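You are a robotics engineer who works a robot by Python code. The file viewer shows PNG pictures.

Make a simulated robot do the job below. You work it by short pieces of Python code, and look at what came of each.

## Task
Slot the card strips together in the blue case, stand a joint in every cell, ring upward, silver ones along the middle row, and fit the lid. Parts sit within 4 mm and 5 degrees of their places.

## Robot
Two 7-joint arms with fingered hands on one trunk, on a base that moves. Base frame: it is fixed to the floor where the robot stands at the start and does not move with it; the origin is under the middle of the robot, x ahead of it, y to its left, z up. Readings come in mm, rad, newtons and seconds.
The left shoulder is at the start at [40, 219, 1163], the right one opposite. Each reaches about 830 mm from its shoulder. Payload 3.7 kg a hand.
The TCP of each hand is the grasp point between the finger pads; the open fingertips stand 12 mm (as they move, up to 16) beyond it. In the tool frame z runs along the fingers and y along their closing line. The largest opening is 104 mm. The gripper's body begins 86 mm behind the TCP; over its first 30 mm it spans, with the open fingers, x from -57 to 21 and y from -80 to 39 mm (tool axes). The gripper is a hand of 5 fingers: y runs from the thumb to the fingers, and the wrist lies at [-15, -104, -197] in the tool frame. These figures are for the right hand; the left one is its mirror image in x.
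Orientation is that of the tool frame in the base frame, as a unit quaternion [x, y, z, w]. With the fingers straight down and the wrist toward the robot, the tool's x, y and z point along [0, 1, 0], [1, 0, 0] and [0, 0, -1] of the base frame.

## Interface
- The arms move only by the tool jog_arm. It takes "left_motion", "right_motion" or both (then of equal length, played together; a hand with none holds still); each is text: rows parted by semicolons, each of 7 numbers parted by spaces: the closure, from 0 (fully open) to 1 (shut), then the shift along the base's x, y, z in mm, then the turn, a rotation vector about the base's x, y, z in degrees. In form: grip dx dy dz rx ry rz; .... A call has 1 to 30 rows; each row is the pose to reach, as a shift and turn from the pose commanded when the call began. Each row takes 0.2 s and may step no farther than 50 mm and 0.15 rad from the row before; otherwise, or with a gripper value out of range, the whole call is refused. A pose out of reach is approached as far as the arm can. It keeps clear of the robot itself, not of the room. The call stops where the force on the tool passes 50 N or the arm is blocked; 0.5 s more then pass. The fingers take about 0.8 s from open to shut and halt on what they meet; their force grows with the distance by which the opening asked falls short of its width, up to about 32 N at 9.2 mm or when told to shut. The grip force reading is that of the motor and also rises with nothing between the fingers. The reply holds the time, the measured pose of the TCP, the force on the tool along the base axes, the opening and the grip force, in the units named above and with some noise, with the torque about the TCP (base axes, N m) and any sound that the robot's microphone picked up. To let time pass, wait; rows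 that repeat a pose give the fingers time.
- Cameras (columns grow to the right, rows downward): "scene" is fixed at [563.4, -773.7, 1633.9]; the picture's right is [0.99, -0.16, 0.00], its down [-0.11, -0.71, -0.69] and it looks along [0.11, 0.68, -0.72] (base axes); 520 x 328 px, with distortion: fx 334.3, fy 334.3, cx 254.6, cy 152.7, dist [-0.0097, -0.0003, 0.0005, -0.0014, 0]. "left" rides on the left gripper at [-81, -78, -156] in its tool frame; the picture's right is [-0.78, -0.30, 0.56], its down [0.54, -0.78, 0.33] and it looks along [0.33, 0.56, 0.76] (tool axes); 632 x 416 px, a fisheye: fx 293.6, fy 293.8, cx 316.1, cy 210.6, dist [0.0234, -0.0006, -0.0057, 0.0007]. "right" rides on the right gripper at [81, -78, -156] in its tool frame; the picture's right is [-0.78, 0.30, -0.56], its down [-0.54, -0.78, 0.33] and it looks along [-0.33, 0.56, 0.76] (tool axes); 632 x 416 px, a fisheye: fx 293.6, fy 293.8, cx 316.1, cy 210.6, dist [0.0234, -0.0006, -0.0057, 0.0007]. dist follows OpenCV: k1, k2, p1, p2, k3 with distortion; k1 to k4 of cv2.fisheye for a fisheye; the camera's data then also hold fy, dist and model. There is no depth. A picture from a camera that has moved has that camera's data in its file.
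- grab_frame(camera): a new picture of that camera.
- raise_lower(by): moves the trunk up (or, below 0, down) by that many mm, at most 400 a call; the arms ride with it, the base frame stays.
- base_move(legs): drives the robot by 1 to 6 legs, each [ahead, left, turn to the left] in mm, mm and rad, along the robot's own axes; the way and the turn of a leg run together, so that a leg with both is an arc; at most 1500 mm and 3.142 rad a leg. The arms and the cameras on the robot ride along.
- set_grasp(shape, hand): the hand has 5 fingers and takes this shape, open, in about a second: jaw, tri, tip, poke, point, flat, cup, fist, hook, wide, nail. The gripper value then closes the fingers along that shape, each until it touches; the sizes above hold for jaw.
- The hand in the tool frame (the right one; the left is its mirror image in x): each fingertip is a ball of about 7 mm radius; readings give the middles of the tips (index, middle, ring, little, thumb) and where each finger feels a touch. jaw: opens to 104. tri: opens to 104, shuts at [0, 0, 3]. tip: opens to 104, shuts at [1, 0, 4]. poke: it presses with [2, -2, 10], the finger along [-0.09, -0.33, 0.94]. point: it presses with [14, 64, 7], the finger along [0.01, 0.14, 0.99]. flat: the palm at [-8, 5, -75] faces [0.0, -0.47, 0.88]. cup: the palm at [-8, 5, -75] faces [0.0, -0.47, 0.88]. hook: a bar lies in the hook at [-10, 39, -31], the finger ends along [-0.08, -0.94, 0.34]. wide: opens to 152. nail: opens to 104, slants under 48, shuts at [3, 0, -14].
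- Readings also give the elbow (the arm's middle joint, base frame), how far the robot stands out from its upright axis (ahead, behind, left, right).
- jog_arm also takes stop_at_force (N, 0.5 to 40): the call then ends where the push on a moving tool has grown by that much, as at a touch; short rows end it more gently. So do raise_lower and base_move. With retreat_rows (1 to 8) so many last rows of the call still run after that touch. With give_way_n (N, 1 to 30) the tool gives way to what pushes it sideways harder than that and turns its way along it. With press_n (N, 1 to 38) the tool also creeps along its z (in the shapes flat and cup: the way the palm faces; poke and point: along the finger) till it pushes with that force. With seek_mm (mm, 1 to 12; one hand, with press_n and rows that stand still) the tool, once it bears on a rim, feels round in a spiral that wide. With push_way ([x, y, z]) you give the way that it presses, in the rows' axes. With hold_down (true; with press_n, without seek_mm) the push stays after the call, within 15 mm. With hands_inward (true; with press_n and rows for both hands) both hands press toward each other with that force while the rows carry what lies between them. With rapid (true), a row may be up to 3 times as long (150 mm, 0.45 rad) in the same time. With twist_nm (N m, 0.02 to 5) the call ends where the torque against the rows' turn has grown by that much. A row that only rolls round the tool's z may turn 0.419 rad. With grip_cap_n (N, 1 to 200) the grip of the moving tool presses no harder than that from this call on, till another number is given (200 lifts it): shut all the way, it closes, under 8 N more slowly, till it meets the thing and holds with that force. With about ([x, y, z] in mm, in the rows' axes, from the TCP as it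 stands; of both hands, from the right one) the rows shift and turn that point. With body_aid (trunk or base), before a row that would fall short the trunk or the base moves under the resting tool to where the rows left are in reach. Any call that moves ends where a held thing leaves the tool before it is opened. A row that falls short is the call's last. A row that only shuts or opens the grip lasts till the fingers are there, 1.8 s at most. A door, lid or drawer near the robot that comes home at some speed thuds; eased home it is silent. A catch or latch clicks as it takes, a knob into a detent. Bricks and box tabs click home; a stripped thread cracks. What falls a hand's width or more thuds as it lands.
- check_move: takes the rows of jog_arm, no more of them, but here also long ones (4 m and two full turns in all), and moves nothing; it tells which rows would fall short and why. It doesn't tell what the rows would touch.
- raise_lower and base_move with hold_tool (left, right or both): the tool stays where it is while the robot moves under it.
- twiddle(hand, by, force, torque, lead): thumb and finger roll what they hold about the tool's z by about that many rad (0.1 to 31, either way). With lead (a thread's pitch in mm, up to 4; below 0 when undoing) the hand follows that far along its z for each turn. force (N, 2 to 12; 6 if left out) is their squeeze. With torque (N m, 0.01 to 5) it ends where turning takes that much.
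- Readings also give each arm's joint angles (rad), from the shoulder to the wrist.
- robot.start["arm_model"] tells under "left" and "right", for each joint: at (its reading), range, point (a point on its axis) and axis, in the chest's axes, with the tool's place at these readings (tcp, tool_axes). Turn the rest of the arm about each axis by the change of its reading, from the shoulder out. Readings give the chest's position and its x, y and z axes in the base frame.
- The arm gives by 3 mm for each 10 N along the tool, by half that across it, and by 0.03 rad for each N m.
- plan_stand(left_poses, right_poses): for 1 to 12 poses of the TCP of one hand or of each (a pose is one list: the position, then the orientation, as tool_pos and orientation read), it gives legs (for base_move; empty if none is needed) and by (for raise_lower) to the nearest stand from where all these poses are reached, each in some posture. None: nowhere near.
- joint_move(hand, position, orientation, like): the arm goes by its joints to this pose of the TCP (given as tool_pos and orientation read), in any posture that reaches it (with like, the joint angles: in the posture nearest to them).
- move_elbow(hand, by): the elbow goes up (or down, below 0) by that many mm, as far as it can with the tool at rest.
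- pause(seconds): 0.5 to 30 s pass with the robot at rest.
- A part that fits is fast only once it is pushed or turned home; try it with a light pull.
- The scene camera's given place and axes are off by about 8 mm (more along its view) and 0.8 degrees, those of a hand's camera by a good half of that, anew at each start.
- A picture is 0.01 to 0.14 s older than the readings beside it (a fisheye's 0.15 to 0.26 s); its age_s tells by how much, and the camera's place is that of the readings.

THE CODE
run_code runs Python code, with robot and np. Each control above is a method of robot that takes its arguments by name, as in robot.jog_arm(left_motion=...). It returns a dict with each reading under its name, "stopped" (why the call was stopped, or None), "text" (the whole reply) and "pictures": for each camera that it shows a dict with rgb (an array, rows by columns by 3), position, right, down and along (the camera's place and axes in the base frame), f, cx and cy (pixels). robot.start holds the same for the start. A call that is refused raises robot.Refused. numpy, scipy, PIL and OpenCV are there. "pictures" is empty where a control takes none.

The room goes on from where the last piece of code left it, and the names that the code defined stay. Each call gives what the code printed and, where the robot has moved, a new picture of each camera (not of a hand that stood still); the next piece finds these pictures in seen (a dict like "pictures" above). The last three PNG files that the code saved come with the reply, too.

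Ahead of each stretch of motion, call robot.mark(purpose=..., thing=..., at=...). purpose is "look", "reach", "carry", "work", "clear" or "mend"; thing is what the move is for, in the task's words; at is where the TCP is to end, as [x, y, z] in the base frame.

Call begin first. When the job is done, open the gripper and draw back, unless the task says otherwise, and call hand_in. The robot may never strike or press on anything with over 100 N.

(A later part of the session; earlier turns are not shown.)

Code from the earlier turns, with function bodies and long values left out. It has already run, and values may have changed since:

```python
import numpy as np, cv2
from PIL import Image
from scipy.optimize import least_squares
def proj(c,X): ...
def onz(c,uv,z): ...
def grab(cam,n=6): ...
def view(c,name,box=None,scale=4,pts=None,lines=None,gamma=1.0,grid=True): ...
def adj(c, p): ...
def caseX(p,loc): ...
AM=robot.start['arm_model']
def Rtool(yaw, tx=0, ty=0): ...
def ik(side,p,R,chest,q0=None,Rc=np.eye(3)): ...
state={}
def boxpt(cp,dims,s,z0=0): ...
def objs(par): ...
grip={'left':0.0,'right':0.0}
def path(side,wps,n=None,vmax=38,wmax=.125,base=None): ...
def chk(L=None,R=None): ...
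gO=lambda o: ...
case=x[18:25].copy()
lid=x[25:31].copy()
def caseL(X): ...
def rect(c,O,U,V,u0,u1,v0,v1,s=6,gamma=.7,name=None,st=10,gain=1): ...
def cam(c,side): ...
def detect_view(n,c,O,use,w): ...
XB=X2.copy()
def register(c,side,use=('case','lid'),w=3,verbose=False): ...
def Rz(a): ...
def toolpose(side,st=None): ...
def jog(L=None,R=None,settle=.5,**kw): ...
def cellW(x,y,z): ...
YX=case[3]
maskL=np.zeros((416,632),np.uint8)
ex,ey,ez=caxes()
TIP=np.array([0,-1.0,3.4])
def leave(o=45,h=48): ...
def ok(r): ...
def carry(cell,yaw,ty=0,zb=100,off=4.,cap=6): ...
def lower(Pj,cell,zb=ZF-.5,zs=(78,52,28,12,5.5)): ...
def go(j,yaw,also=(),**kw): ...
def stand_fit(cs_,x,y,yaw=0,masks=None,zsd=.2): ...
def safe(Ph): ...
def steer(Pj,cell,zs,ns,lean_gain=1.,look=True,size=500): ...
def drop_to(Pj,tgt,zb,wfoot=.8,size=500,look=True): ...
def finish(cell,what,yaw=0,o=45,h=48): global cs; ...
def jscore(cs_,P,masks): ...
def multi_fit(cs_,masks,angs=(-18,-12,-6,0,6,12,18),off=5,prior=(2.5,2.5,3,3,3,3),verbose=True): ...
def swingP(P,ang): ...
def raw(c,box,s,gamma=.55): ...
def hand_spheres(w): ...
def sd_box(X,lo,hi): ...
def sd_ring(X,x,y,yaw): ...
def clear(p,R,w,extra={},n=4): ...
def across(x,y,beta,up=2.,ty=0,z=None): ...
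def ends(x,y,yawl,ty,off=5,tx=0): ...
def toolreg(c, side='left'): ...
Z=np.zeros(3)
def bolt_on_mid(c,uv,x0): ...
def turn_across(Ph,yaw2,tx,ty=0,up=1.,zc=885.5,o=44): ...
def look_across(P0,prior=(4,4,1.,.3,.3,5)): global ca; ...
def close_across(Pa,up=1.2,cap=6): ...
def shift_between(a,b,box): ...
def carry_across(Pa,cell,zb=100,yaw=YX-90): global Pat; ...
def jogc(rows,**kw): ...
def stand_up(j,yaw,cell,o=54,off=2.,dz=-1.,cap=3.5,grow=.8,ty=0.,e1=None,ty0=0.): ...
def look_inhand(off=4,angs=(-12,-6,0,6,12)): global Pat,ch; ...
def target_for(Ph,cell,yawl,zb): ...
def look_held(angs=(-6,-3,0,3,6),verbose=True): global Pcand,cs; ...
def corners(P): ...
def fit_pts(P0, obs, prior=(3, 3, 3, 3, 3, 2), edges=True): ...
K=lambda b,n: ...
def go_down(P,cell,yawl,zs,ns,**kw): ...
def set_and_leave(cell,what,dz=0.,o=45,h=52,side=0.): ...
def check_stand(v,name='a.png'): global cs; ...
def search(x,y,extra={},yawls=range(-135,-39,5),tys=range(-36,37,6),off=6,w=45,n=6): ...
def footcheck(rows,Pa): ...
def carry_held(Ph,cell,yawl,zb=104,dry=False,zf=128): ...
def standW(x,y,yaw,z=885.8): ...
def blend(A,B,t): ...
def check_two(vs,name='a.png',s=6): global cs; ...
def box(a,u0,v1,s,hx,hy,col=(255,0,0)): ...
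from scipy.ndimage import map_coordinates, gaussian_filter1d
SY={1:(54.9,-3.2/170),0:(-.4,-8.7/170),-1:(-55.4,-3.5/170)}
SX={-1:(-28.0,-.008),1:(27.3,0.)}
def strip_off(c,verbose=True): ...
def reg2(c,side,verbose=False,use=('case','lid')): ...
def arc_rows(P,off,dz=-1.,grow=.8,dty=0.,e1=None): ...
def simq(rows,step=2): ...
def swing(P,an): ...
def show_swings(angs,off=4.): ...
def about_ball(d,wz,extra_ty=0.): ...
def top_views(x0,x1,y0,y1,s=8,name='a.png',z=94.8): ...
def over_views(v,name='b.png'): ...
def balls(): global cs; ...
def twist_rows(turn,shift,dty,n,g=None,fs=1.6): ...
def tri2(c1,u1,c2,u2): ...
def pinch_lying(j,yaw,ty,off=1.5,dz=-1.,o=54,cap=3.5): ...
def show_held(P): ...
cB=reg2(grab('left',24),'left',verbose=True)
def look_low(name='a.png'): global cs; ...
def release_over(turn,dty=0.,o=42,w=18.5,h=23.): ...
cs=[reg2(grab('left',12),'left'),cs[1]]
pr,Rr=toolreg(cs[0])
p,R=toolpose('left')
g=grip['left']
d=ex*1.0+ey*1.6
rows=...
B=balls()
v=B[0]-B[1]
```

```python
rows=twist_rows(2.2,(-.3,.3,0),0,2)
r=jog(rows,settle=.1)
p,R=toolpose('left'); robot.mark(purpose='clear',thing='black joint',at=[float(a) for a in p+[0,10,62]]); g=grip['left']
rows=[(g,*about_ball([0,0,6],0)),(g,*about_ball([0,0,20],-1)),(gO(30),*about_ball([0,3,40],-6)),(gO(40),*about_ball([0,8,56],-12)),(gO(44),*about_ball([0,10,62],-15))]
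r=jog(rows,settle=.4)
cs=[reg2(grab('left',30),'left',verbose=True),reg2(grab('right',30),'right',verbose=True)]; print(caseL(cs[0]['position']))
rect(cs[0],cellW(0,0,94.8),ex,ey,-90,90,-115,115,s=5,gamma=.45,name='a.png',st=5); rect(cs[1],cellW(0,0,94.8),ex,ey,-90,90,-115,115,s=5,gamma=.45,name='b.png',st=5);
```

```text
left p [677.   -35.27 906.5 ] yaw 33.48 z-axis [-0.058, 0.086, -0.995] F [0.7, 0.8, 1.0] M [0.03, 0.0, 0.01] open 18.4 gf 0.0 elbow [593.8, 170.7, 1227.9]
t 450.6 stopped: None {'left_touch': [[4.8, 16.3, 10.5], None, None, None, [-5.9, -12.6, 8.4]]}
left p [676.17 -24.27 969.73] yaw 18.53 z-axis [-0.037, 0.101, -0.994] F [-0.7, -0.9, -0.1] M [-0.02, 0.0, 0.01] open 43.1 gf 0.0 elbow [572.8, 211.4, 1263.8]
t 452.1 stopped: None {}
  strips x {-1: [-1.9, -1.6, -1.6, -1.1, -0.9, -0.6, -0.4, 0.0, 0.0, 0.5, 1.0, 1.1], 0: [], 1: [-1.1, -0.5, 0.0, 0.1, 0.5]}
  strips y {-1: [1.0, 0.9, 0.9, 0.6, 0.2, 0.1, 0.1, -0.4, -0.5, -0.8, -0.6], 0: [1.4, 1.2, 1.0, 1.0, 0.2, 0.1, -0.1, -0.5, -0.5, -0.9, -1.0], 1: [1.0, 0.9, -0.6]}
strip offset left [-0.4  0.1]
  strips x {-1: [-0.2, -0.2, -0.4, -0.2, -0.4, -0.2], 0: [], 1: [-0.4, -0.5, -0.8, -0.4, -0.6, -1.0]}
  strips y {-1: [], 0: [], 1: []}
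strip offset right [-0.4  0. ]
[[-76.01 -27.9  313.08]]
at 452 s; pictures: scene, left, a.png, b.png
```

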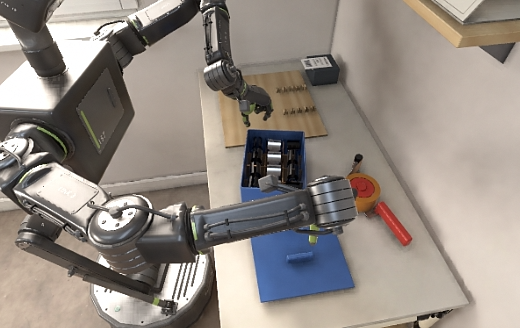

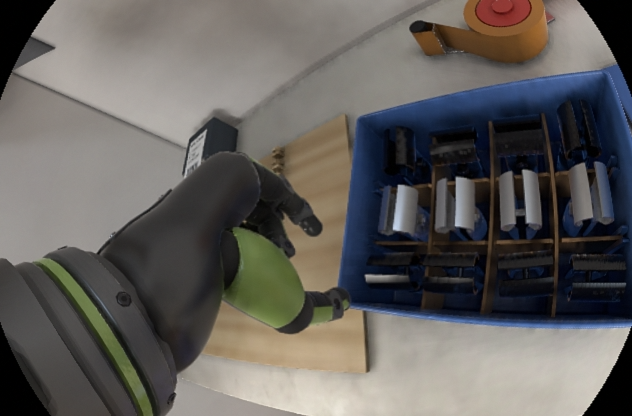

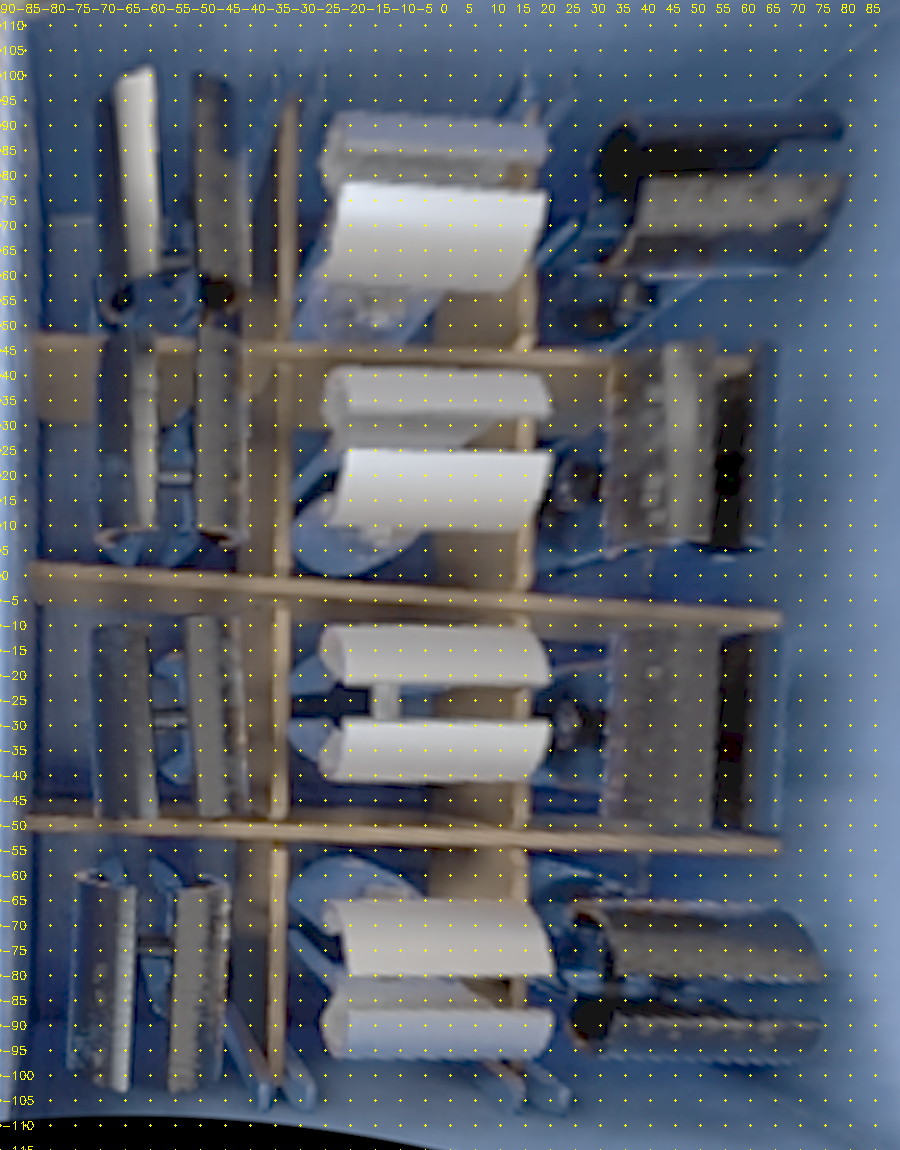

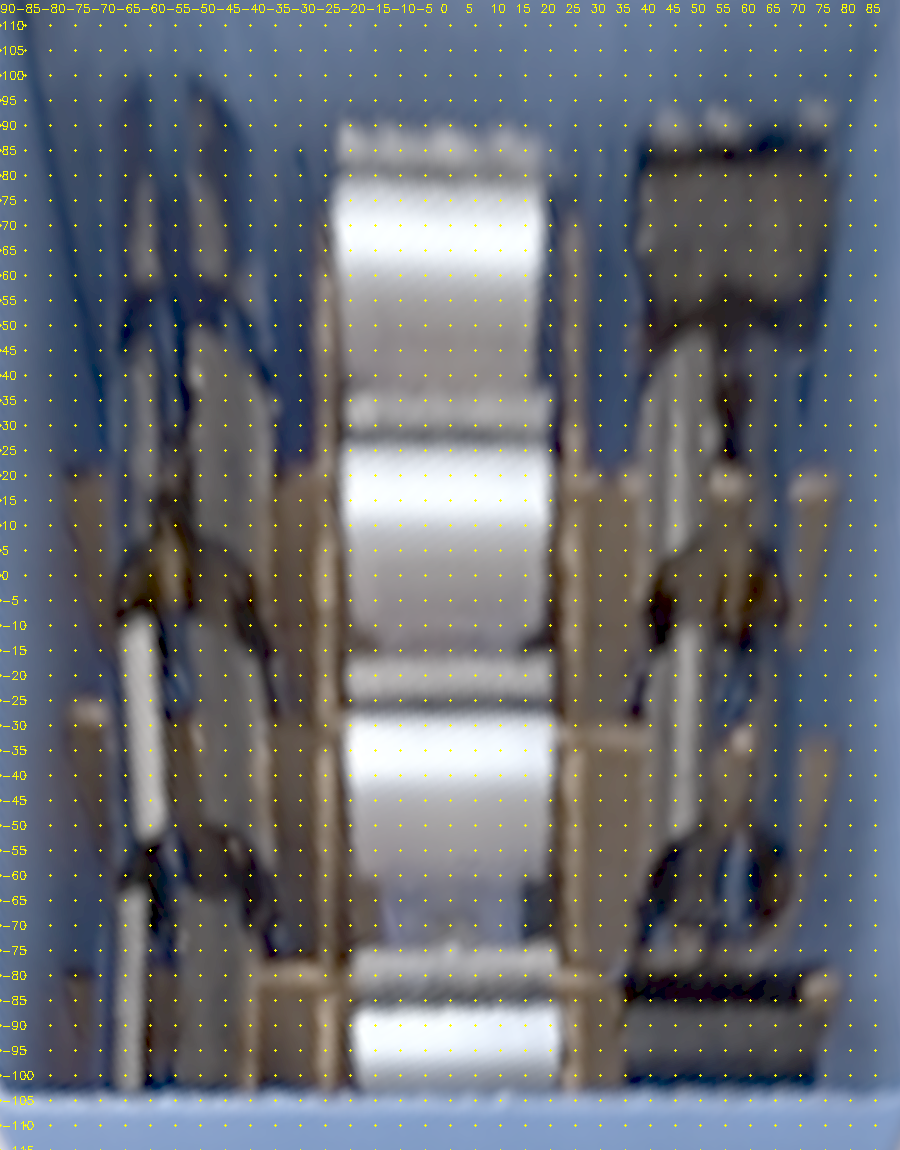

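```python
def strip_obs(c):
    im=c['rgb'].astype(float); Rr=im[...,0]; RB=im[...,0]-im[...,2]; t=np.arange(-4.5,4.51,.25); out=[]
    def prof(base,along,across,tag):
        P=np.array([[base+along*s+across*u for u in t] for s in np.arange(-4,4.1,1)]); uv=proj(c,caseX(case,P.reshape(-1,3)))
        if uv.min()<2 or uv[:,0].max()>629 or uv[:,1].max()>413: return
        r=map_coordinates(Rr,[uv[:,1],uv[:,0]],order=1).reshape(9,-1).mean(0); rb=map_coordinates(RB,[uv[:,1],uv[:,0]],order=1).reshape(9,-1).mean(0)
        g=gaussian_filter1d(r,3,mode='nearest'); i=g.argmax()
        if i<6 or i>len(t)-7 or rb[i]<12: return
        dl=np.gradient(gaussian_filter1d(r,1.5,mode='nearest')); a=dl[:i].argmax(); b=i+dl[i:].argmin()
        if 1.8<t[b]-t[a]<4.6 and dl[a]>.8 and dl[b]<-.8: out.append((tag,base,across,proj(c,caseX(case,base+across*(t[a]+t[b])/2))[0]))
    for k,(y0,sl) in SY.items():
        for x in(-76,-64,-52,-40,-12,0,12,40,52,64,76): prof(np.array([x,y0+sl*x,64.]),np.array([1,sl,0]),np.array([0,1.,0]),('y',k))
    for k,(x0,sl) in SX.items():
        for y in(-98,-82,-68,-41,-27,-14,14,27,41,68,82,98): prof(np.array([x0+sl*y,y,64.]),np.array([sl,1,0]),np.array([1.,0,0]),('x',k))
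    return out
def reg3(c,ws=.6,use=('case',),sd=(1.5,1.5,1.5,.5,.5,.5),verbose=True):
    O=objs(np.concatenate([np.zeros(18),case,lid,XB[31:37]])); v=np.zeros(6)
    for it in range(2):
        cc=adj(c,v); D=detect_view('',cc,O,use,3 if it==0 else 2); S=strip_obs(cc); UV=np.array([s[3] for s in S]); Bs=np.array([s[1] for s in S]); Ac=np.array([s[2] for s in S])
        def parts(v):
            cc=adj(c,v); r=[]
            for n,on,a,b,ts,uv,nr in D:
                cp,dm,z0,_=O[on];A=boxpt(cp,dm,a,z0);B=boxpt(cp,dm,b,z0); r.append(((proj(cc,A+ts[:,None]*(B-A))-uv)*nr).sum(1))
            return r,((caseL(onz(cc,UV,case[2]+64))-Bs)*Ac).sum(1)
        def f(v):
            r,s=parts(v); return np.concatenate([v/np.array(sd)]+[x/.7 for x in r]+[s/ws])
        v=least_squares(f,v,loss='soft_l1').x
    r,s=parts(v)
    if verbose:
        print('v',v.round(2),[(d[2],d[3],len(x),x.mean().round(2),x.std().round(2)) for d,x in zip(D,r)])
        for tg in sorted(set(o[0] for o in S)): print('  ',tg,np.round([e for o,e in zip(S,s) if o[0]==tg],1))
    return adj(c,v)
cF=reg3(cs[0],ws=5.); cF=reg3(cs[0]); cB3=reg3(cB)
rect(cF,cellW(0,0,95.2),ex,ey,-90,90,-115,115,s=5,gamma=.45,name='a.png',st=5);rect(cB3,cellW(0,0,95.2),ex,ey,-90,90,-115,115,s=5,gamma=.45,name='b.png',st=5);
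```

```text
v [ 1.94 -2.31  1.16 -0.7  -0.43 -0.28] [((0, 1, 1), (1, 1, 1), 21, np.float64(0.02), np.float64(0.13)), ((0, 0, 1), (0, 1, 1), 19, np.float64(-0.03), np.float64(0.13)), ((1, 0, 1), (1, 1, 1), 22, np.float64(-0.02), np.float64(0.07))]
   ('x', -1) [0.3 0.4 0.3 0.5 0.5 0.6 0.4 0.8 0.6 0.7 0.9 0.9]
   ('x', 1) [0.3 0.4 0.3 0.3 0.3 0.3]
   ('y', -1) [1.2 1.4 1.4 1.4 1.4 1.4 1.5 1.4 1.5 1.6 1.8]
   ('y', 0) [1.3 1.3 1.3 1.3 1.1 1.  1.  1.  1.  0.8]
   ('y', 1) [0.6 0.9 0.4]
v [ 2.65 -5.41 -0.85 -1.29 -0.59  0.13] [((0, 1, 1), (1, 1, 1), 21, np.float64(0.23), np.float64(0.24)), ((0, 0, 1), (0, 1, 1), 20, np.float64(-0.25), np.float64(0.12)), ((1, 0, 1), (1, 1, 1), 22, np.float64(-0.06), np.float64(0.07))]
   ('x', -1) [0.3 0.2 0.2 0.3 0.3 0.4 0.2 0.4 0.3 0.4 0.5 0.5]
   ('x', 1) [ 0.1  0.   0.3  0.1 -0. ]
   ('y', -1) [-0.1 -0.2  0.1  0.1  0.1  0.3  0.4  0.4  0.3  0.6  0.7]
   ('y', 0) [ 0.2  0.3  0.2  0.2 -0.   0.1  0.   0.   0.  -0.2]
   ('y', 1) [ 0.1  0.2 -0.3]
v [-0.39 -0.83 -0.12 -0.12  0.03  0.12] [((0, 0, 1), (1, 0, 1), 3, np.float64(-0.25), np.float64(0.01)), ((0, 1, 1), (1, 1, 1), 22, np.float64(0.02), np.float64(0.23)), ((0, 0, 0), (0, 1, 0), 17, np.float64(0.41), np.float64(0.62)), ((1, 0, 1), (1, 1, 1), 19, np.float64(-0.01), np.float64(0.16)), ((0, 0, 0), (0, 0, 1), 3, np.float64(-0.2), np.float64(0.09)), ((0, 1, 0), (0, 1, 1), 10, np.float64(-0.5), np.float64(0.38))]
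   ('x', -1) [-0.2  0.   0.   0.   0.   0.   0.1  0.1  0.1  0.   0.   0.1]
   ('x', 1) [ 0.1 -0.1  0.3]
   ('y', -1) [0.2 0.5 0.5 0.5 0.2 0.2]
   ('y', 0) [ 0.4  0.4  0.2  0.2  0.1  0.1  0.2 -0.1 -0.1 -0.1 -0.1]
   ('y', 1) [ 0.  -0.1 -0.1 -0.1 -0.3 -0.3 -0.3 -0.4 -0.5 -0.6]
at 452 s; pictures: a.png, b.png
```

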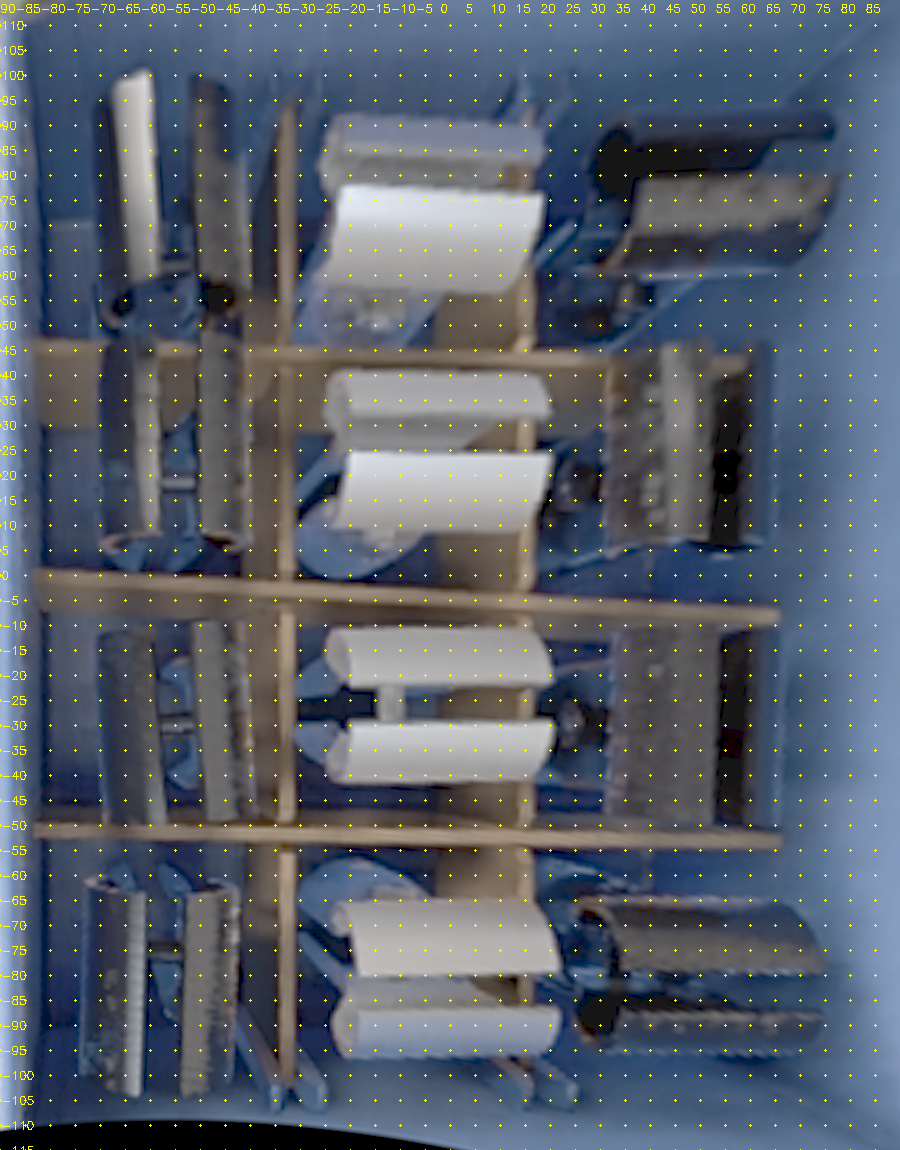

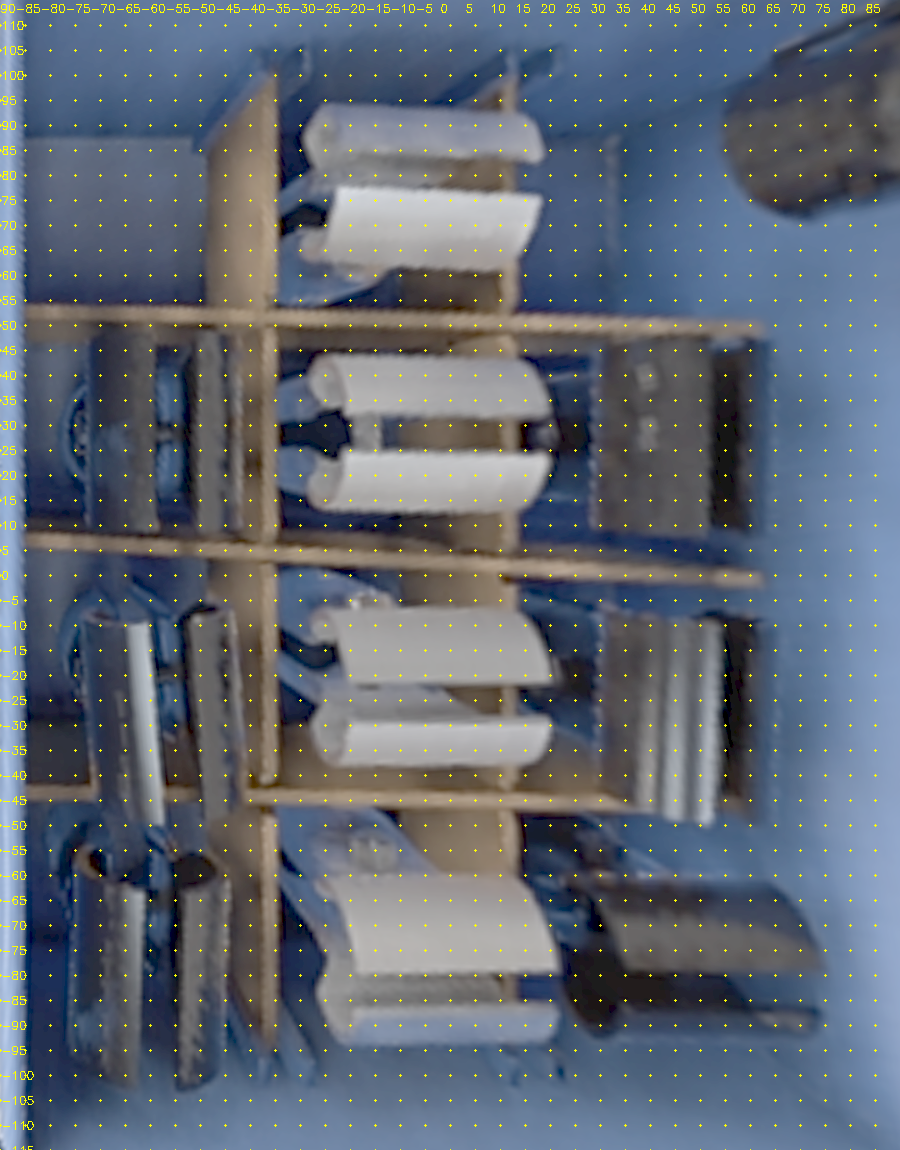

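```python
cR=register(grab('right',30),'right'); csn=cam(grab('scene',30),'scene')
view(cR,'a.png',None,2,gamma=.6,grid=False); view(csn,'b.png',(235,165,375,315),7,gamma=.6)
print(lid,toolpose('right'),state['right_joint angles'],cR['position'])
```

```text
[ 726.46 -406.66  811.93   89.85  181.17  236.31] (array([ 743.59, -426.57, 1047.52]), array([[-0.87,  0.5 ,  0.  ],
       [ 0.5 ,  0.87,  0.  ],
       [-0.  ,  0.  , -1.  ]])) [1.749, 0.515, -1.655, 0.784, 2.234, -1.349, -1.066] [ 637.27 -450.4  1200.07]
at 452 s; pictures: a.png, b.png
```

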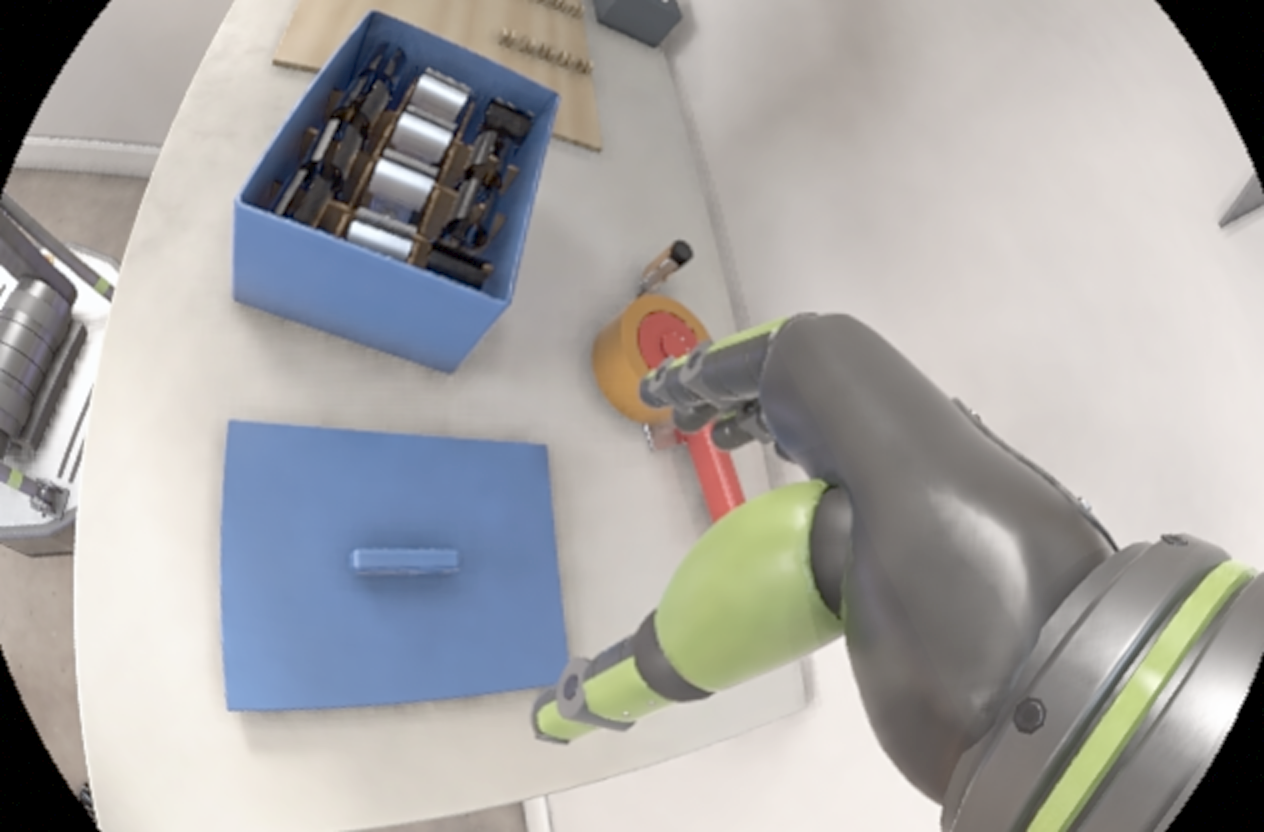

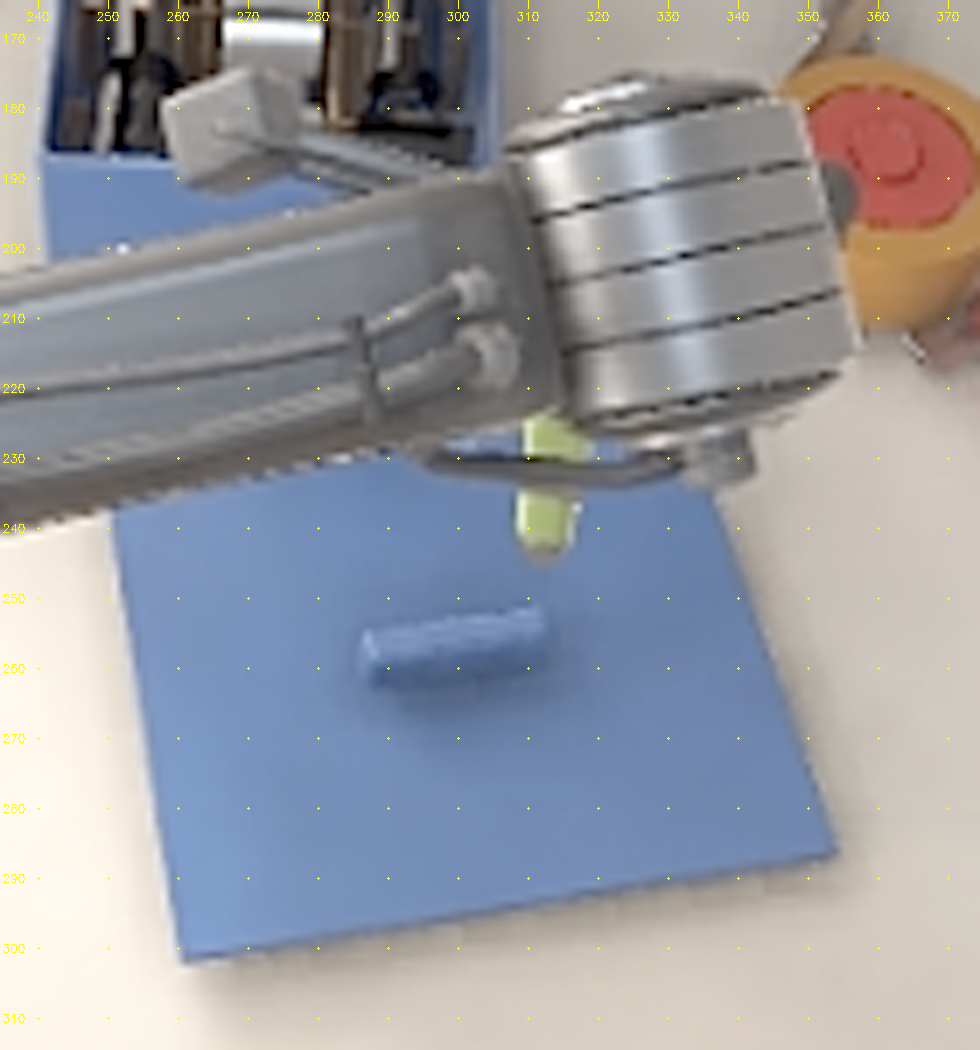

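```python
def boxlines(cx,cy,z0,z1,L,W,yaw=0):
    c_=np.array([[-1,-1],[1,-1],[1,1],[-1,1],[-1,-1]])*[L/2,W/2]; c_=c_@Rz(yaw)[:2,:2].T+[cx,cy]
    return [np.c_[c_,np.full(5,z1)],np.c_[c_,np.full(5,z0)]]+[np.array([[*q,z0],[*q,z1]]) for q in c_[:4]]
Lh=boxlines(726.5,-406.7,812,832,68,14)
a=view(cR,'a.png',(165,260,245,305),14,gamma=.8,lines=Lh); b=view(csn,'b.png',(275,240,325,275),22,gamma=.8,lines=Lh)
a2=raw(cR,(165,260,245,305),14,.8); b2=raw(csn,(275,240,325,275),22,.8)
Image.fromarray(np.vstack([a,a2])).save('a.png'); Image.fromarray(np.vstack([b,b2])).save('b.png')
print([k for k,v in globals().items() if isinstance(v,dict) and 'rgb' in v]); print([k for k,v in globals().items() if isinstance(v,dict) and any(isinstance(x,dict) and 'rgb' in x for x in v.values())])
```

```text
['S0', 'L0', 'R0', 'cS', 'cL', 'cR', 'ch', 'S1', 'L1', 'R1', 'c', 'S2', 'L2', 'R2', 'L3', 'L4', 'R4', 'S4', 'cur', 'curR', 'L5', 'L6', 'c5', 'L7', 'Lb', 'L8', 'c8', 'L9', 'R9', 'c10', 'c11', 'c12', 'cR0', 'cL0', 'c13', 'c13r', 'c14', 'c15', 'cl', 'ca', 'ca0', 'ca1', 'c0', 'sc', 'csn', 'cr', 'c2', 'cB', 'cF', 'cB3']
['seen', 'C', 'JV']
at 452 s; pictures: a.png, b.png
```

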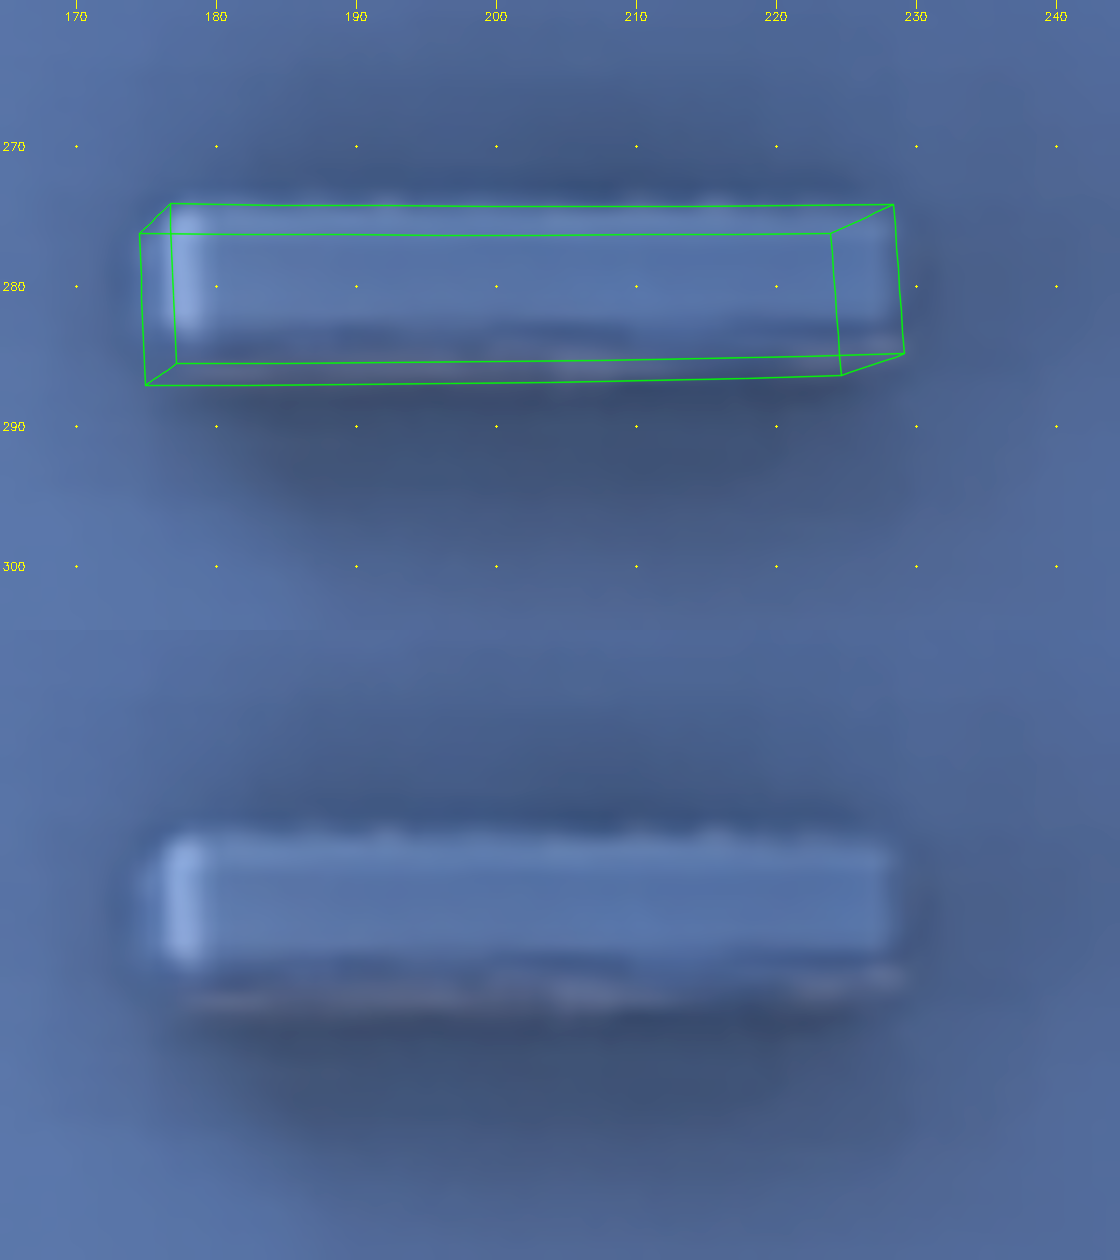

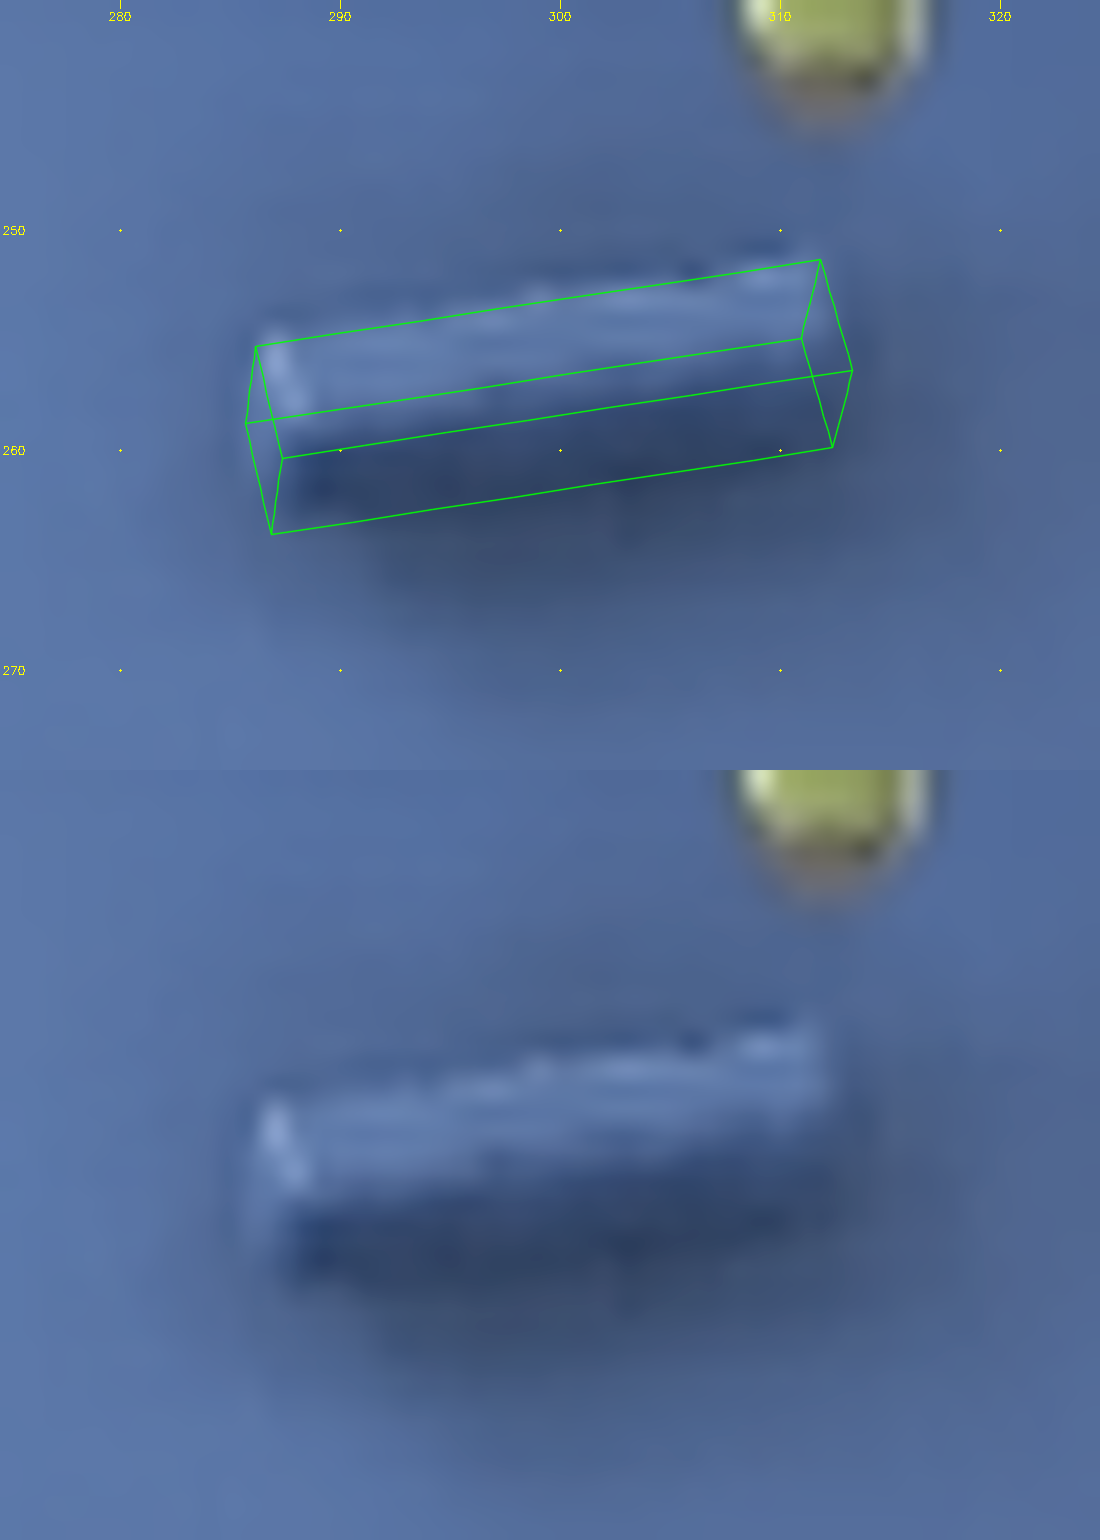

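```python
ch_=np.array(state['chest position']); Rc_=np.array(state['chest axes']).T; qR=np.array(state['right_joint angles'])
print(AM['right']['range'])
for ty in(0,-6,-10,-14,-18):
    R=Rtool(90,0,ty); q,e,pp=ik('right',np.array([726.5,-406.7,827.]),R,ch_,qR,Rc_); q2,e2,_=ik('right',np.array([726.5,-406.7,960.]),R,ch_,q,Rc_)
    R=Rtool(YX,0,ty); q3,e3,pp3=ik('right',cellW(0,0,127),R,ch_,np.array([1.2,.9,-1.,1.6,1.,-1.2,.5]),Rc_)
    print(ty,q.round(2),round(e,1),'|',q2[3].round(2),round(e2,1),'|',q3.round(2),round(e3,1))
ims=[]
for nm in('cB','c13','c14','c15','ca','ca0','ca1','c0','R9','cR0','cL0','R4','R2','R1','R0'):
    c_=globals()[nm]; uv=proj(c_,np.array([[726.5,-406.7,822.]]))[0]; print(nm,c_['position'].round(0),uv.round(0))
```

```text
[[-1.15192, 2.96706], [-0.40143, 2.56563], [-2.56563, 2.56563], [0.03491, 2.51327], [-2.86234, 2.86234], [-2.00713, 2.00713], [-3.00197, 3.00197]]
0 [ 1.34  0.16 -1.5   0.13  2.12 -1.55 -1.93] 6.3 | 0.45 0.0 | [ 1.23  0.03 -1.26  1.53  0.57 -1.66  1.25] 0.0
-6 [ 1.35  0.35 -1.62  0.51  2.24 -1.35 -1.85] 0.0 | 0.73 0.0 | [ 1.26 -0.02 -1.31  1.46  0.57 -1.71  1.22] 0.0
-10 [ 1.34  0.44 -1.61  0.69  2.23 -1.24 -1.83] 0.0 | 0.86 0.0 | [ 1.29 -0.06 -1.34  1.41  0.57 -1.75  1.19] 0.0
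-14 [ 1.33  0.51 -1.59  0.82  2.21 -1.15 -1.83] 0.0 | 0.97 0.0 | [ 1.31 -0.1  -1.36  1.36  0.56 -1.78  1.16] 0.0
-18 [ 1.32  0.57 -1.58  0.92  2.2  -1.07 -1.84] 0.0 | 1.06 0.0 | [ 1.32 -0.14 -1.39  1.31  0.56 -1.8   1.14] 0.0
cB [ 623.  -81. 1118.] [474. -10.]
c13 [ 658.  164. 1054.] [215.  67.]
c14 [ 659.  164. 1006.] [197.  52.]
c15 [ 591.  170. 1100.] [191. 103.]
ca [ 616.  303. 1006.] [743.   2.]
ca0 [ 615.  303. 1000.] [742.  -3.]
ca1 [ 616.  303. 1006.] [743.   2.]
c0 [ 640.   -3. 1052.] [339.  97.]
R9 [ 636. -453. 1201.] [205. 279.]
cR0 [ 637. -451. 1198.] [202. 280.]
cL0 [ 639.  -74. 1096.] [304. 188.]
R4 [ 635. -455. 1201.] [206. 278.]
R2 [ 635. -453. 1201.] [205. 279.]
R1 [ 516. -172. 1234.] [307. 224.]
R0 [ 339.   -7. 1233.] [401. 232.]
at 452 s; pictures: none, as the robot has not moved
```

```python
ims=[]
Lp=boxlines(726.5,-406.7,809.4,812,236.3,181.2,-.15)[:1]+boxlines(726.5,-406.7,812,834,68,14)[:1]
for nm in('c0','cL0','R1'):
    c_=globals()[nm]
    if nm!='cL0': c_=c_
    uv=proj(c_,np.concatenate(Lp)); lo=np.maximum(uv.min(0)-10,0); hi=uv.max(0)+10; s=700/(hi-lo).max()
    a=view(c_,'t.png',(*lo,*hi),s,gamma=.7,lines=Lp,grid=False); b=raw(c_,[int(v) for v in(*lo,*hi)],s,.7)
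    pad=lambda x:np.pad(x,((0,max(0,520-x.shape[0])),(0,max(0,710-x.shape[1])),(0,0)))[:520,:710]
    ims.append(np.hstack([pad(a),pad(b)]))
import os; os.remove('t.png'); Image.fromarray(np.vstack(ims)).save('a.png')
```

```text
at 452 s; pictures: a.png
```

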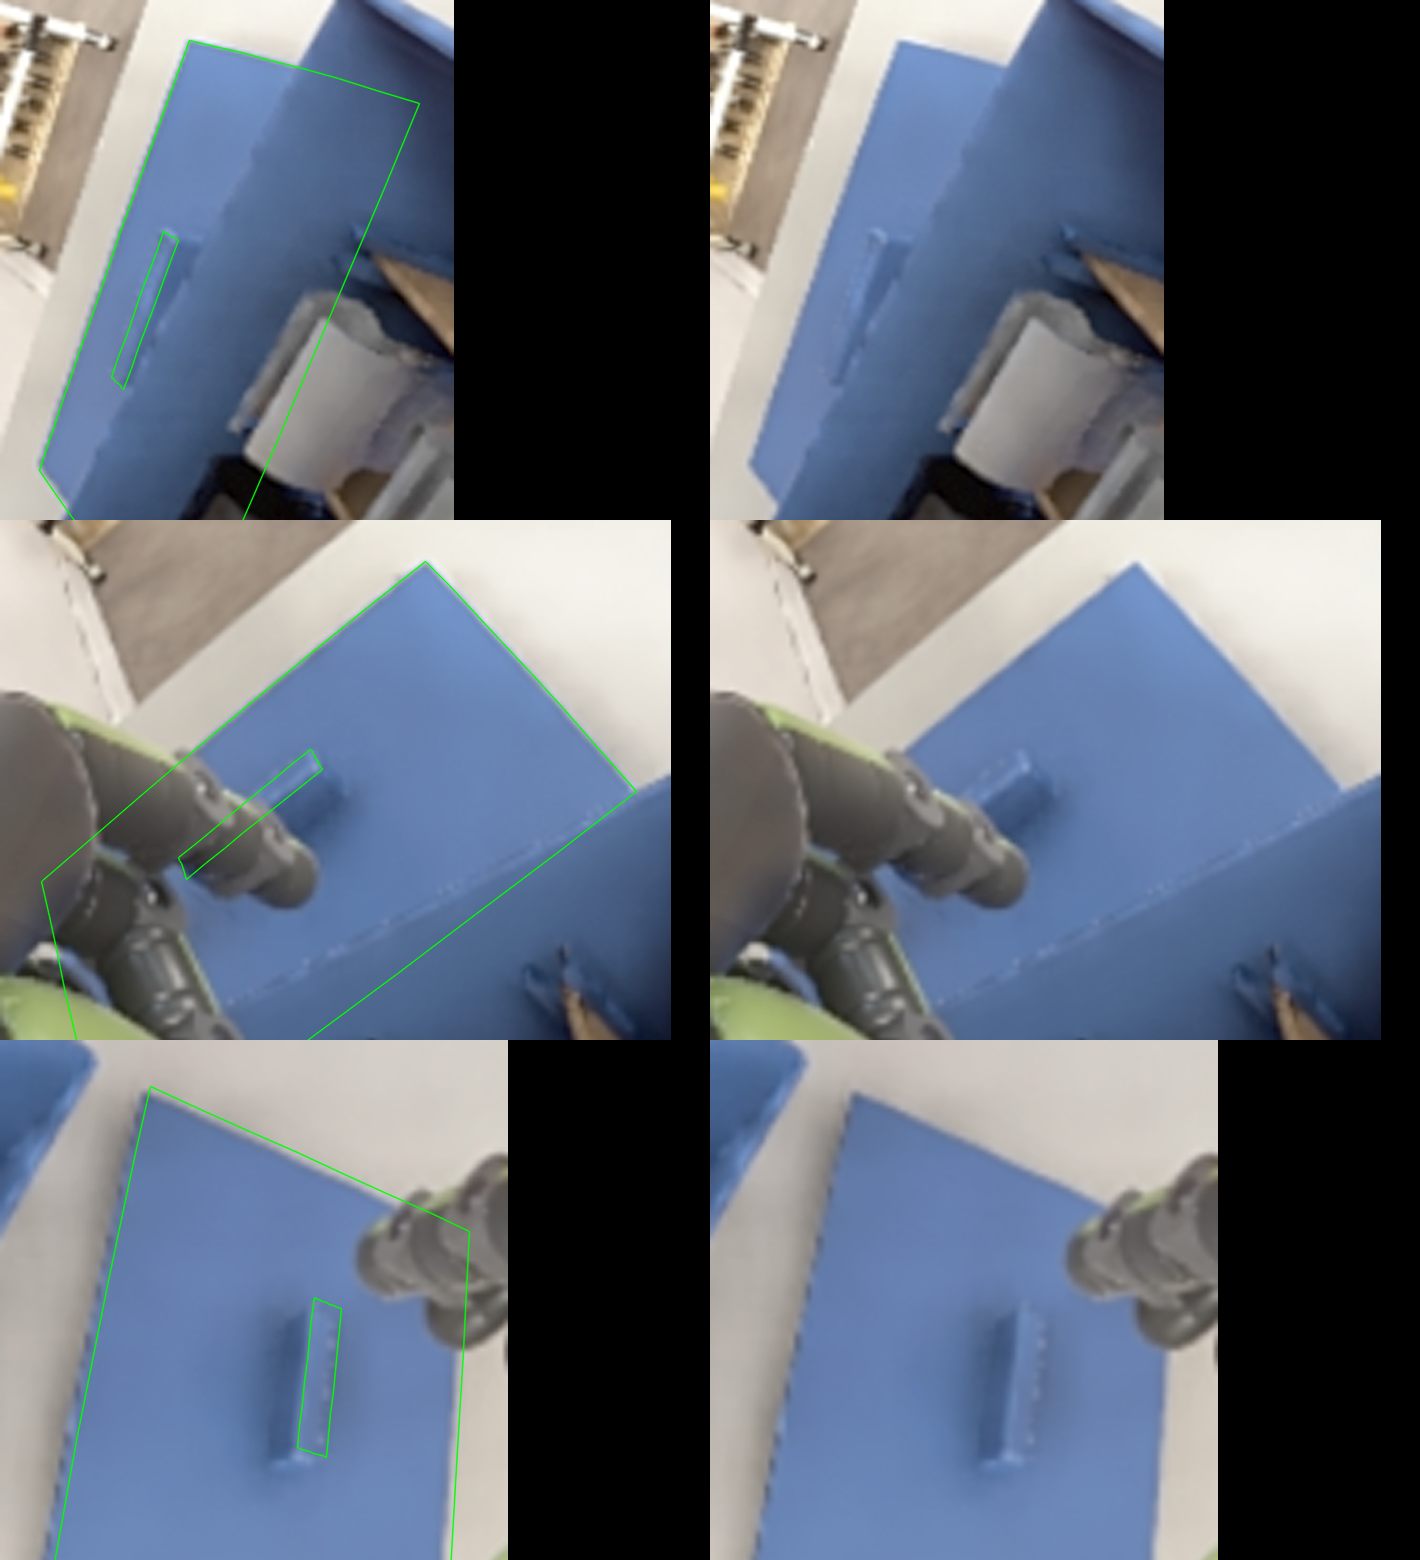

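```python
RG=Rtool(89.85,0,-7); G=np.array([723.5,-406.7,826.5])
robot.mark(purpose='reach',thing='lid',at=[float(a) for a in G])
pL,RL=toolpose('left')
rr=path('right',[(G+[0,0,42],RG,gO(46))],n=10)
rl=path('left',[(np.array([688.,40,985]),Rtool(-12,0,2),gO(50)),(np.array([692.,98,980]),Rtool(-45,0,0),gO(60))],n=10)
t=chk(rl,rr)
if t.count('every row is in reach')==2 or ('fall short' not in t):
    r=jog(rl,rr,settle=.5); ok(r); print(state['right_joint angles'],state['left_joint angles'])
    cR=cam(grab('right',16),'right'); cL=cam(grab('left',16),'left')
    Lp=boxlines(726.5,-406.7,809.4,812,236.3,181.2,-.15)[:1]+boxlines(726.5,-406.7,812,834,68,14)
    view(cR,'a.png',None,2,gamma=.7,lines=Lp,grid=False); print(state['right_fingertips'])
```

```text
every row is in reach
left fingertips at the last pose, as now bent (base frame): [[712.0, 76.0, 974.0], [695.0, 105.0, 1025.0], [704.0, 120.0, 1034.0], [711.0, 128.0, 1040.0], [670.0, 118.0, 975.0]]
right fingertips at the last pose, as now bent (base frame): [[719.0, -349.0, 863.0], [736.0, -348.0, 864.0], [752.0, -348.0, 871.0], [765.0, -350.0, 891.0], [724.0, -466.0, 865.0]]
left p [692.13  97.48 977.74] yaw -44.89 z-axis [-0.002, -0.003, -1.0] F [0.0, -1.1, 0.4] M [0.04, 0.03, 0.04] open 58.6 gf 0.0 elbow [432.2, 402.9, 1194.2]
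right p [ 722.37 -407.63  867.83] yaw 89.80 z-axis [0.124, -0.004, -0.992] F [0.5, 0.2, -0.4] M [-0.01, -0.01, 0.01] open 45.5 gf 0.0 elbow [420.7, -495.1, 1116.3]
t 455.1 stopped: None {}
[1.417, 0.459, -1.599, 0.721, 2.215, -1.33, -1.738] [2.114, 1.377, -2.122, 2.068, 1.546, -0.869, 0.176]
[[5.8, 29.9, 4.2], [-11.7, 29.6, 3.9], [-27.1, 30.8, -0.4], [-42.5, 33.3, -12.2], [-0.1, -31.4, 2.7]]
at 455 s; pictures: scene, right, left, a.png
```

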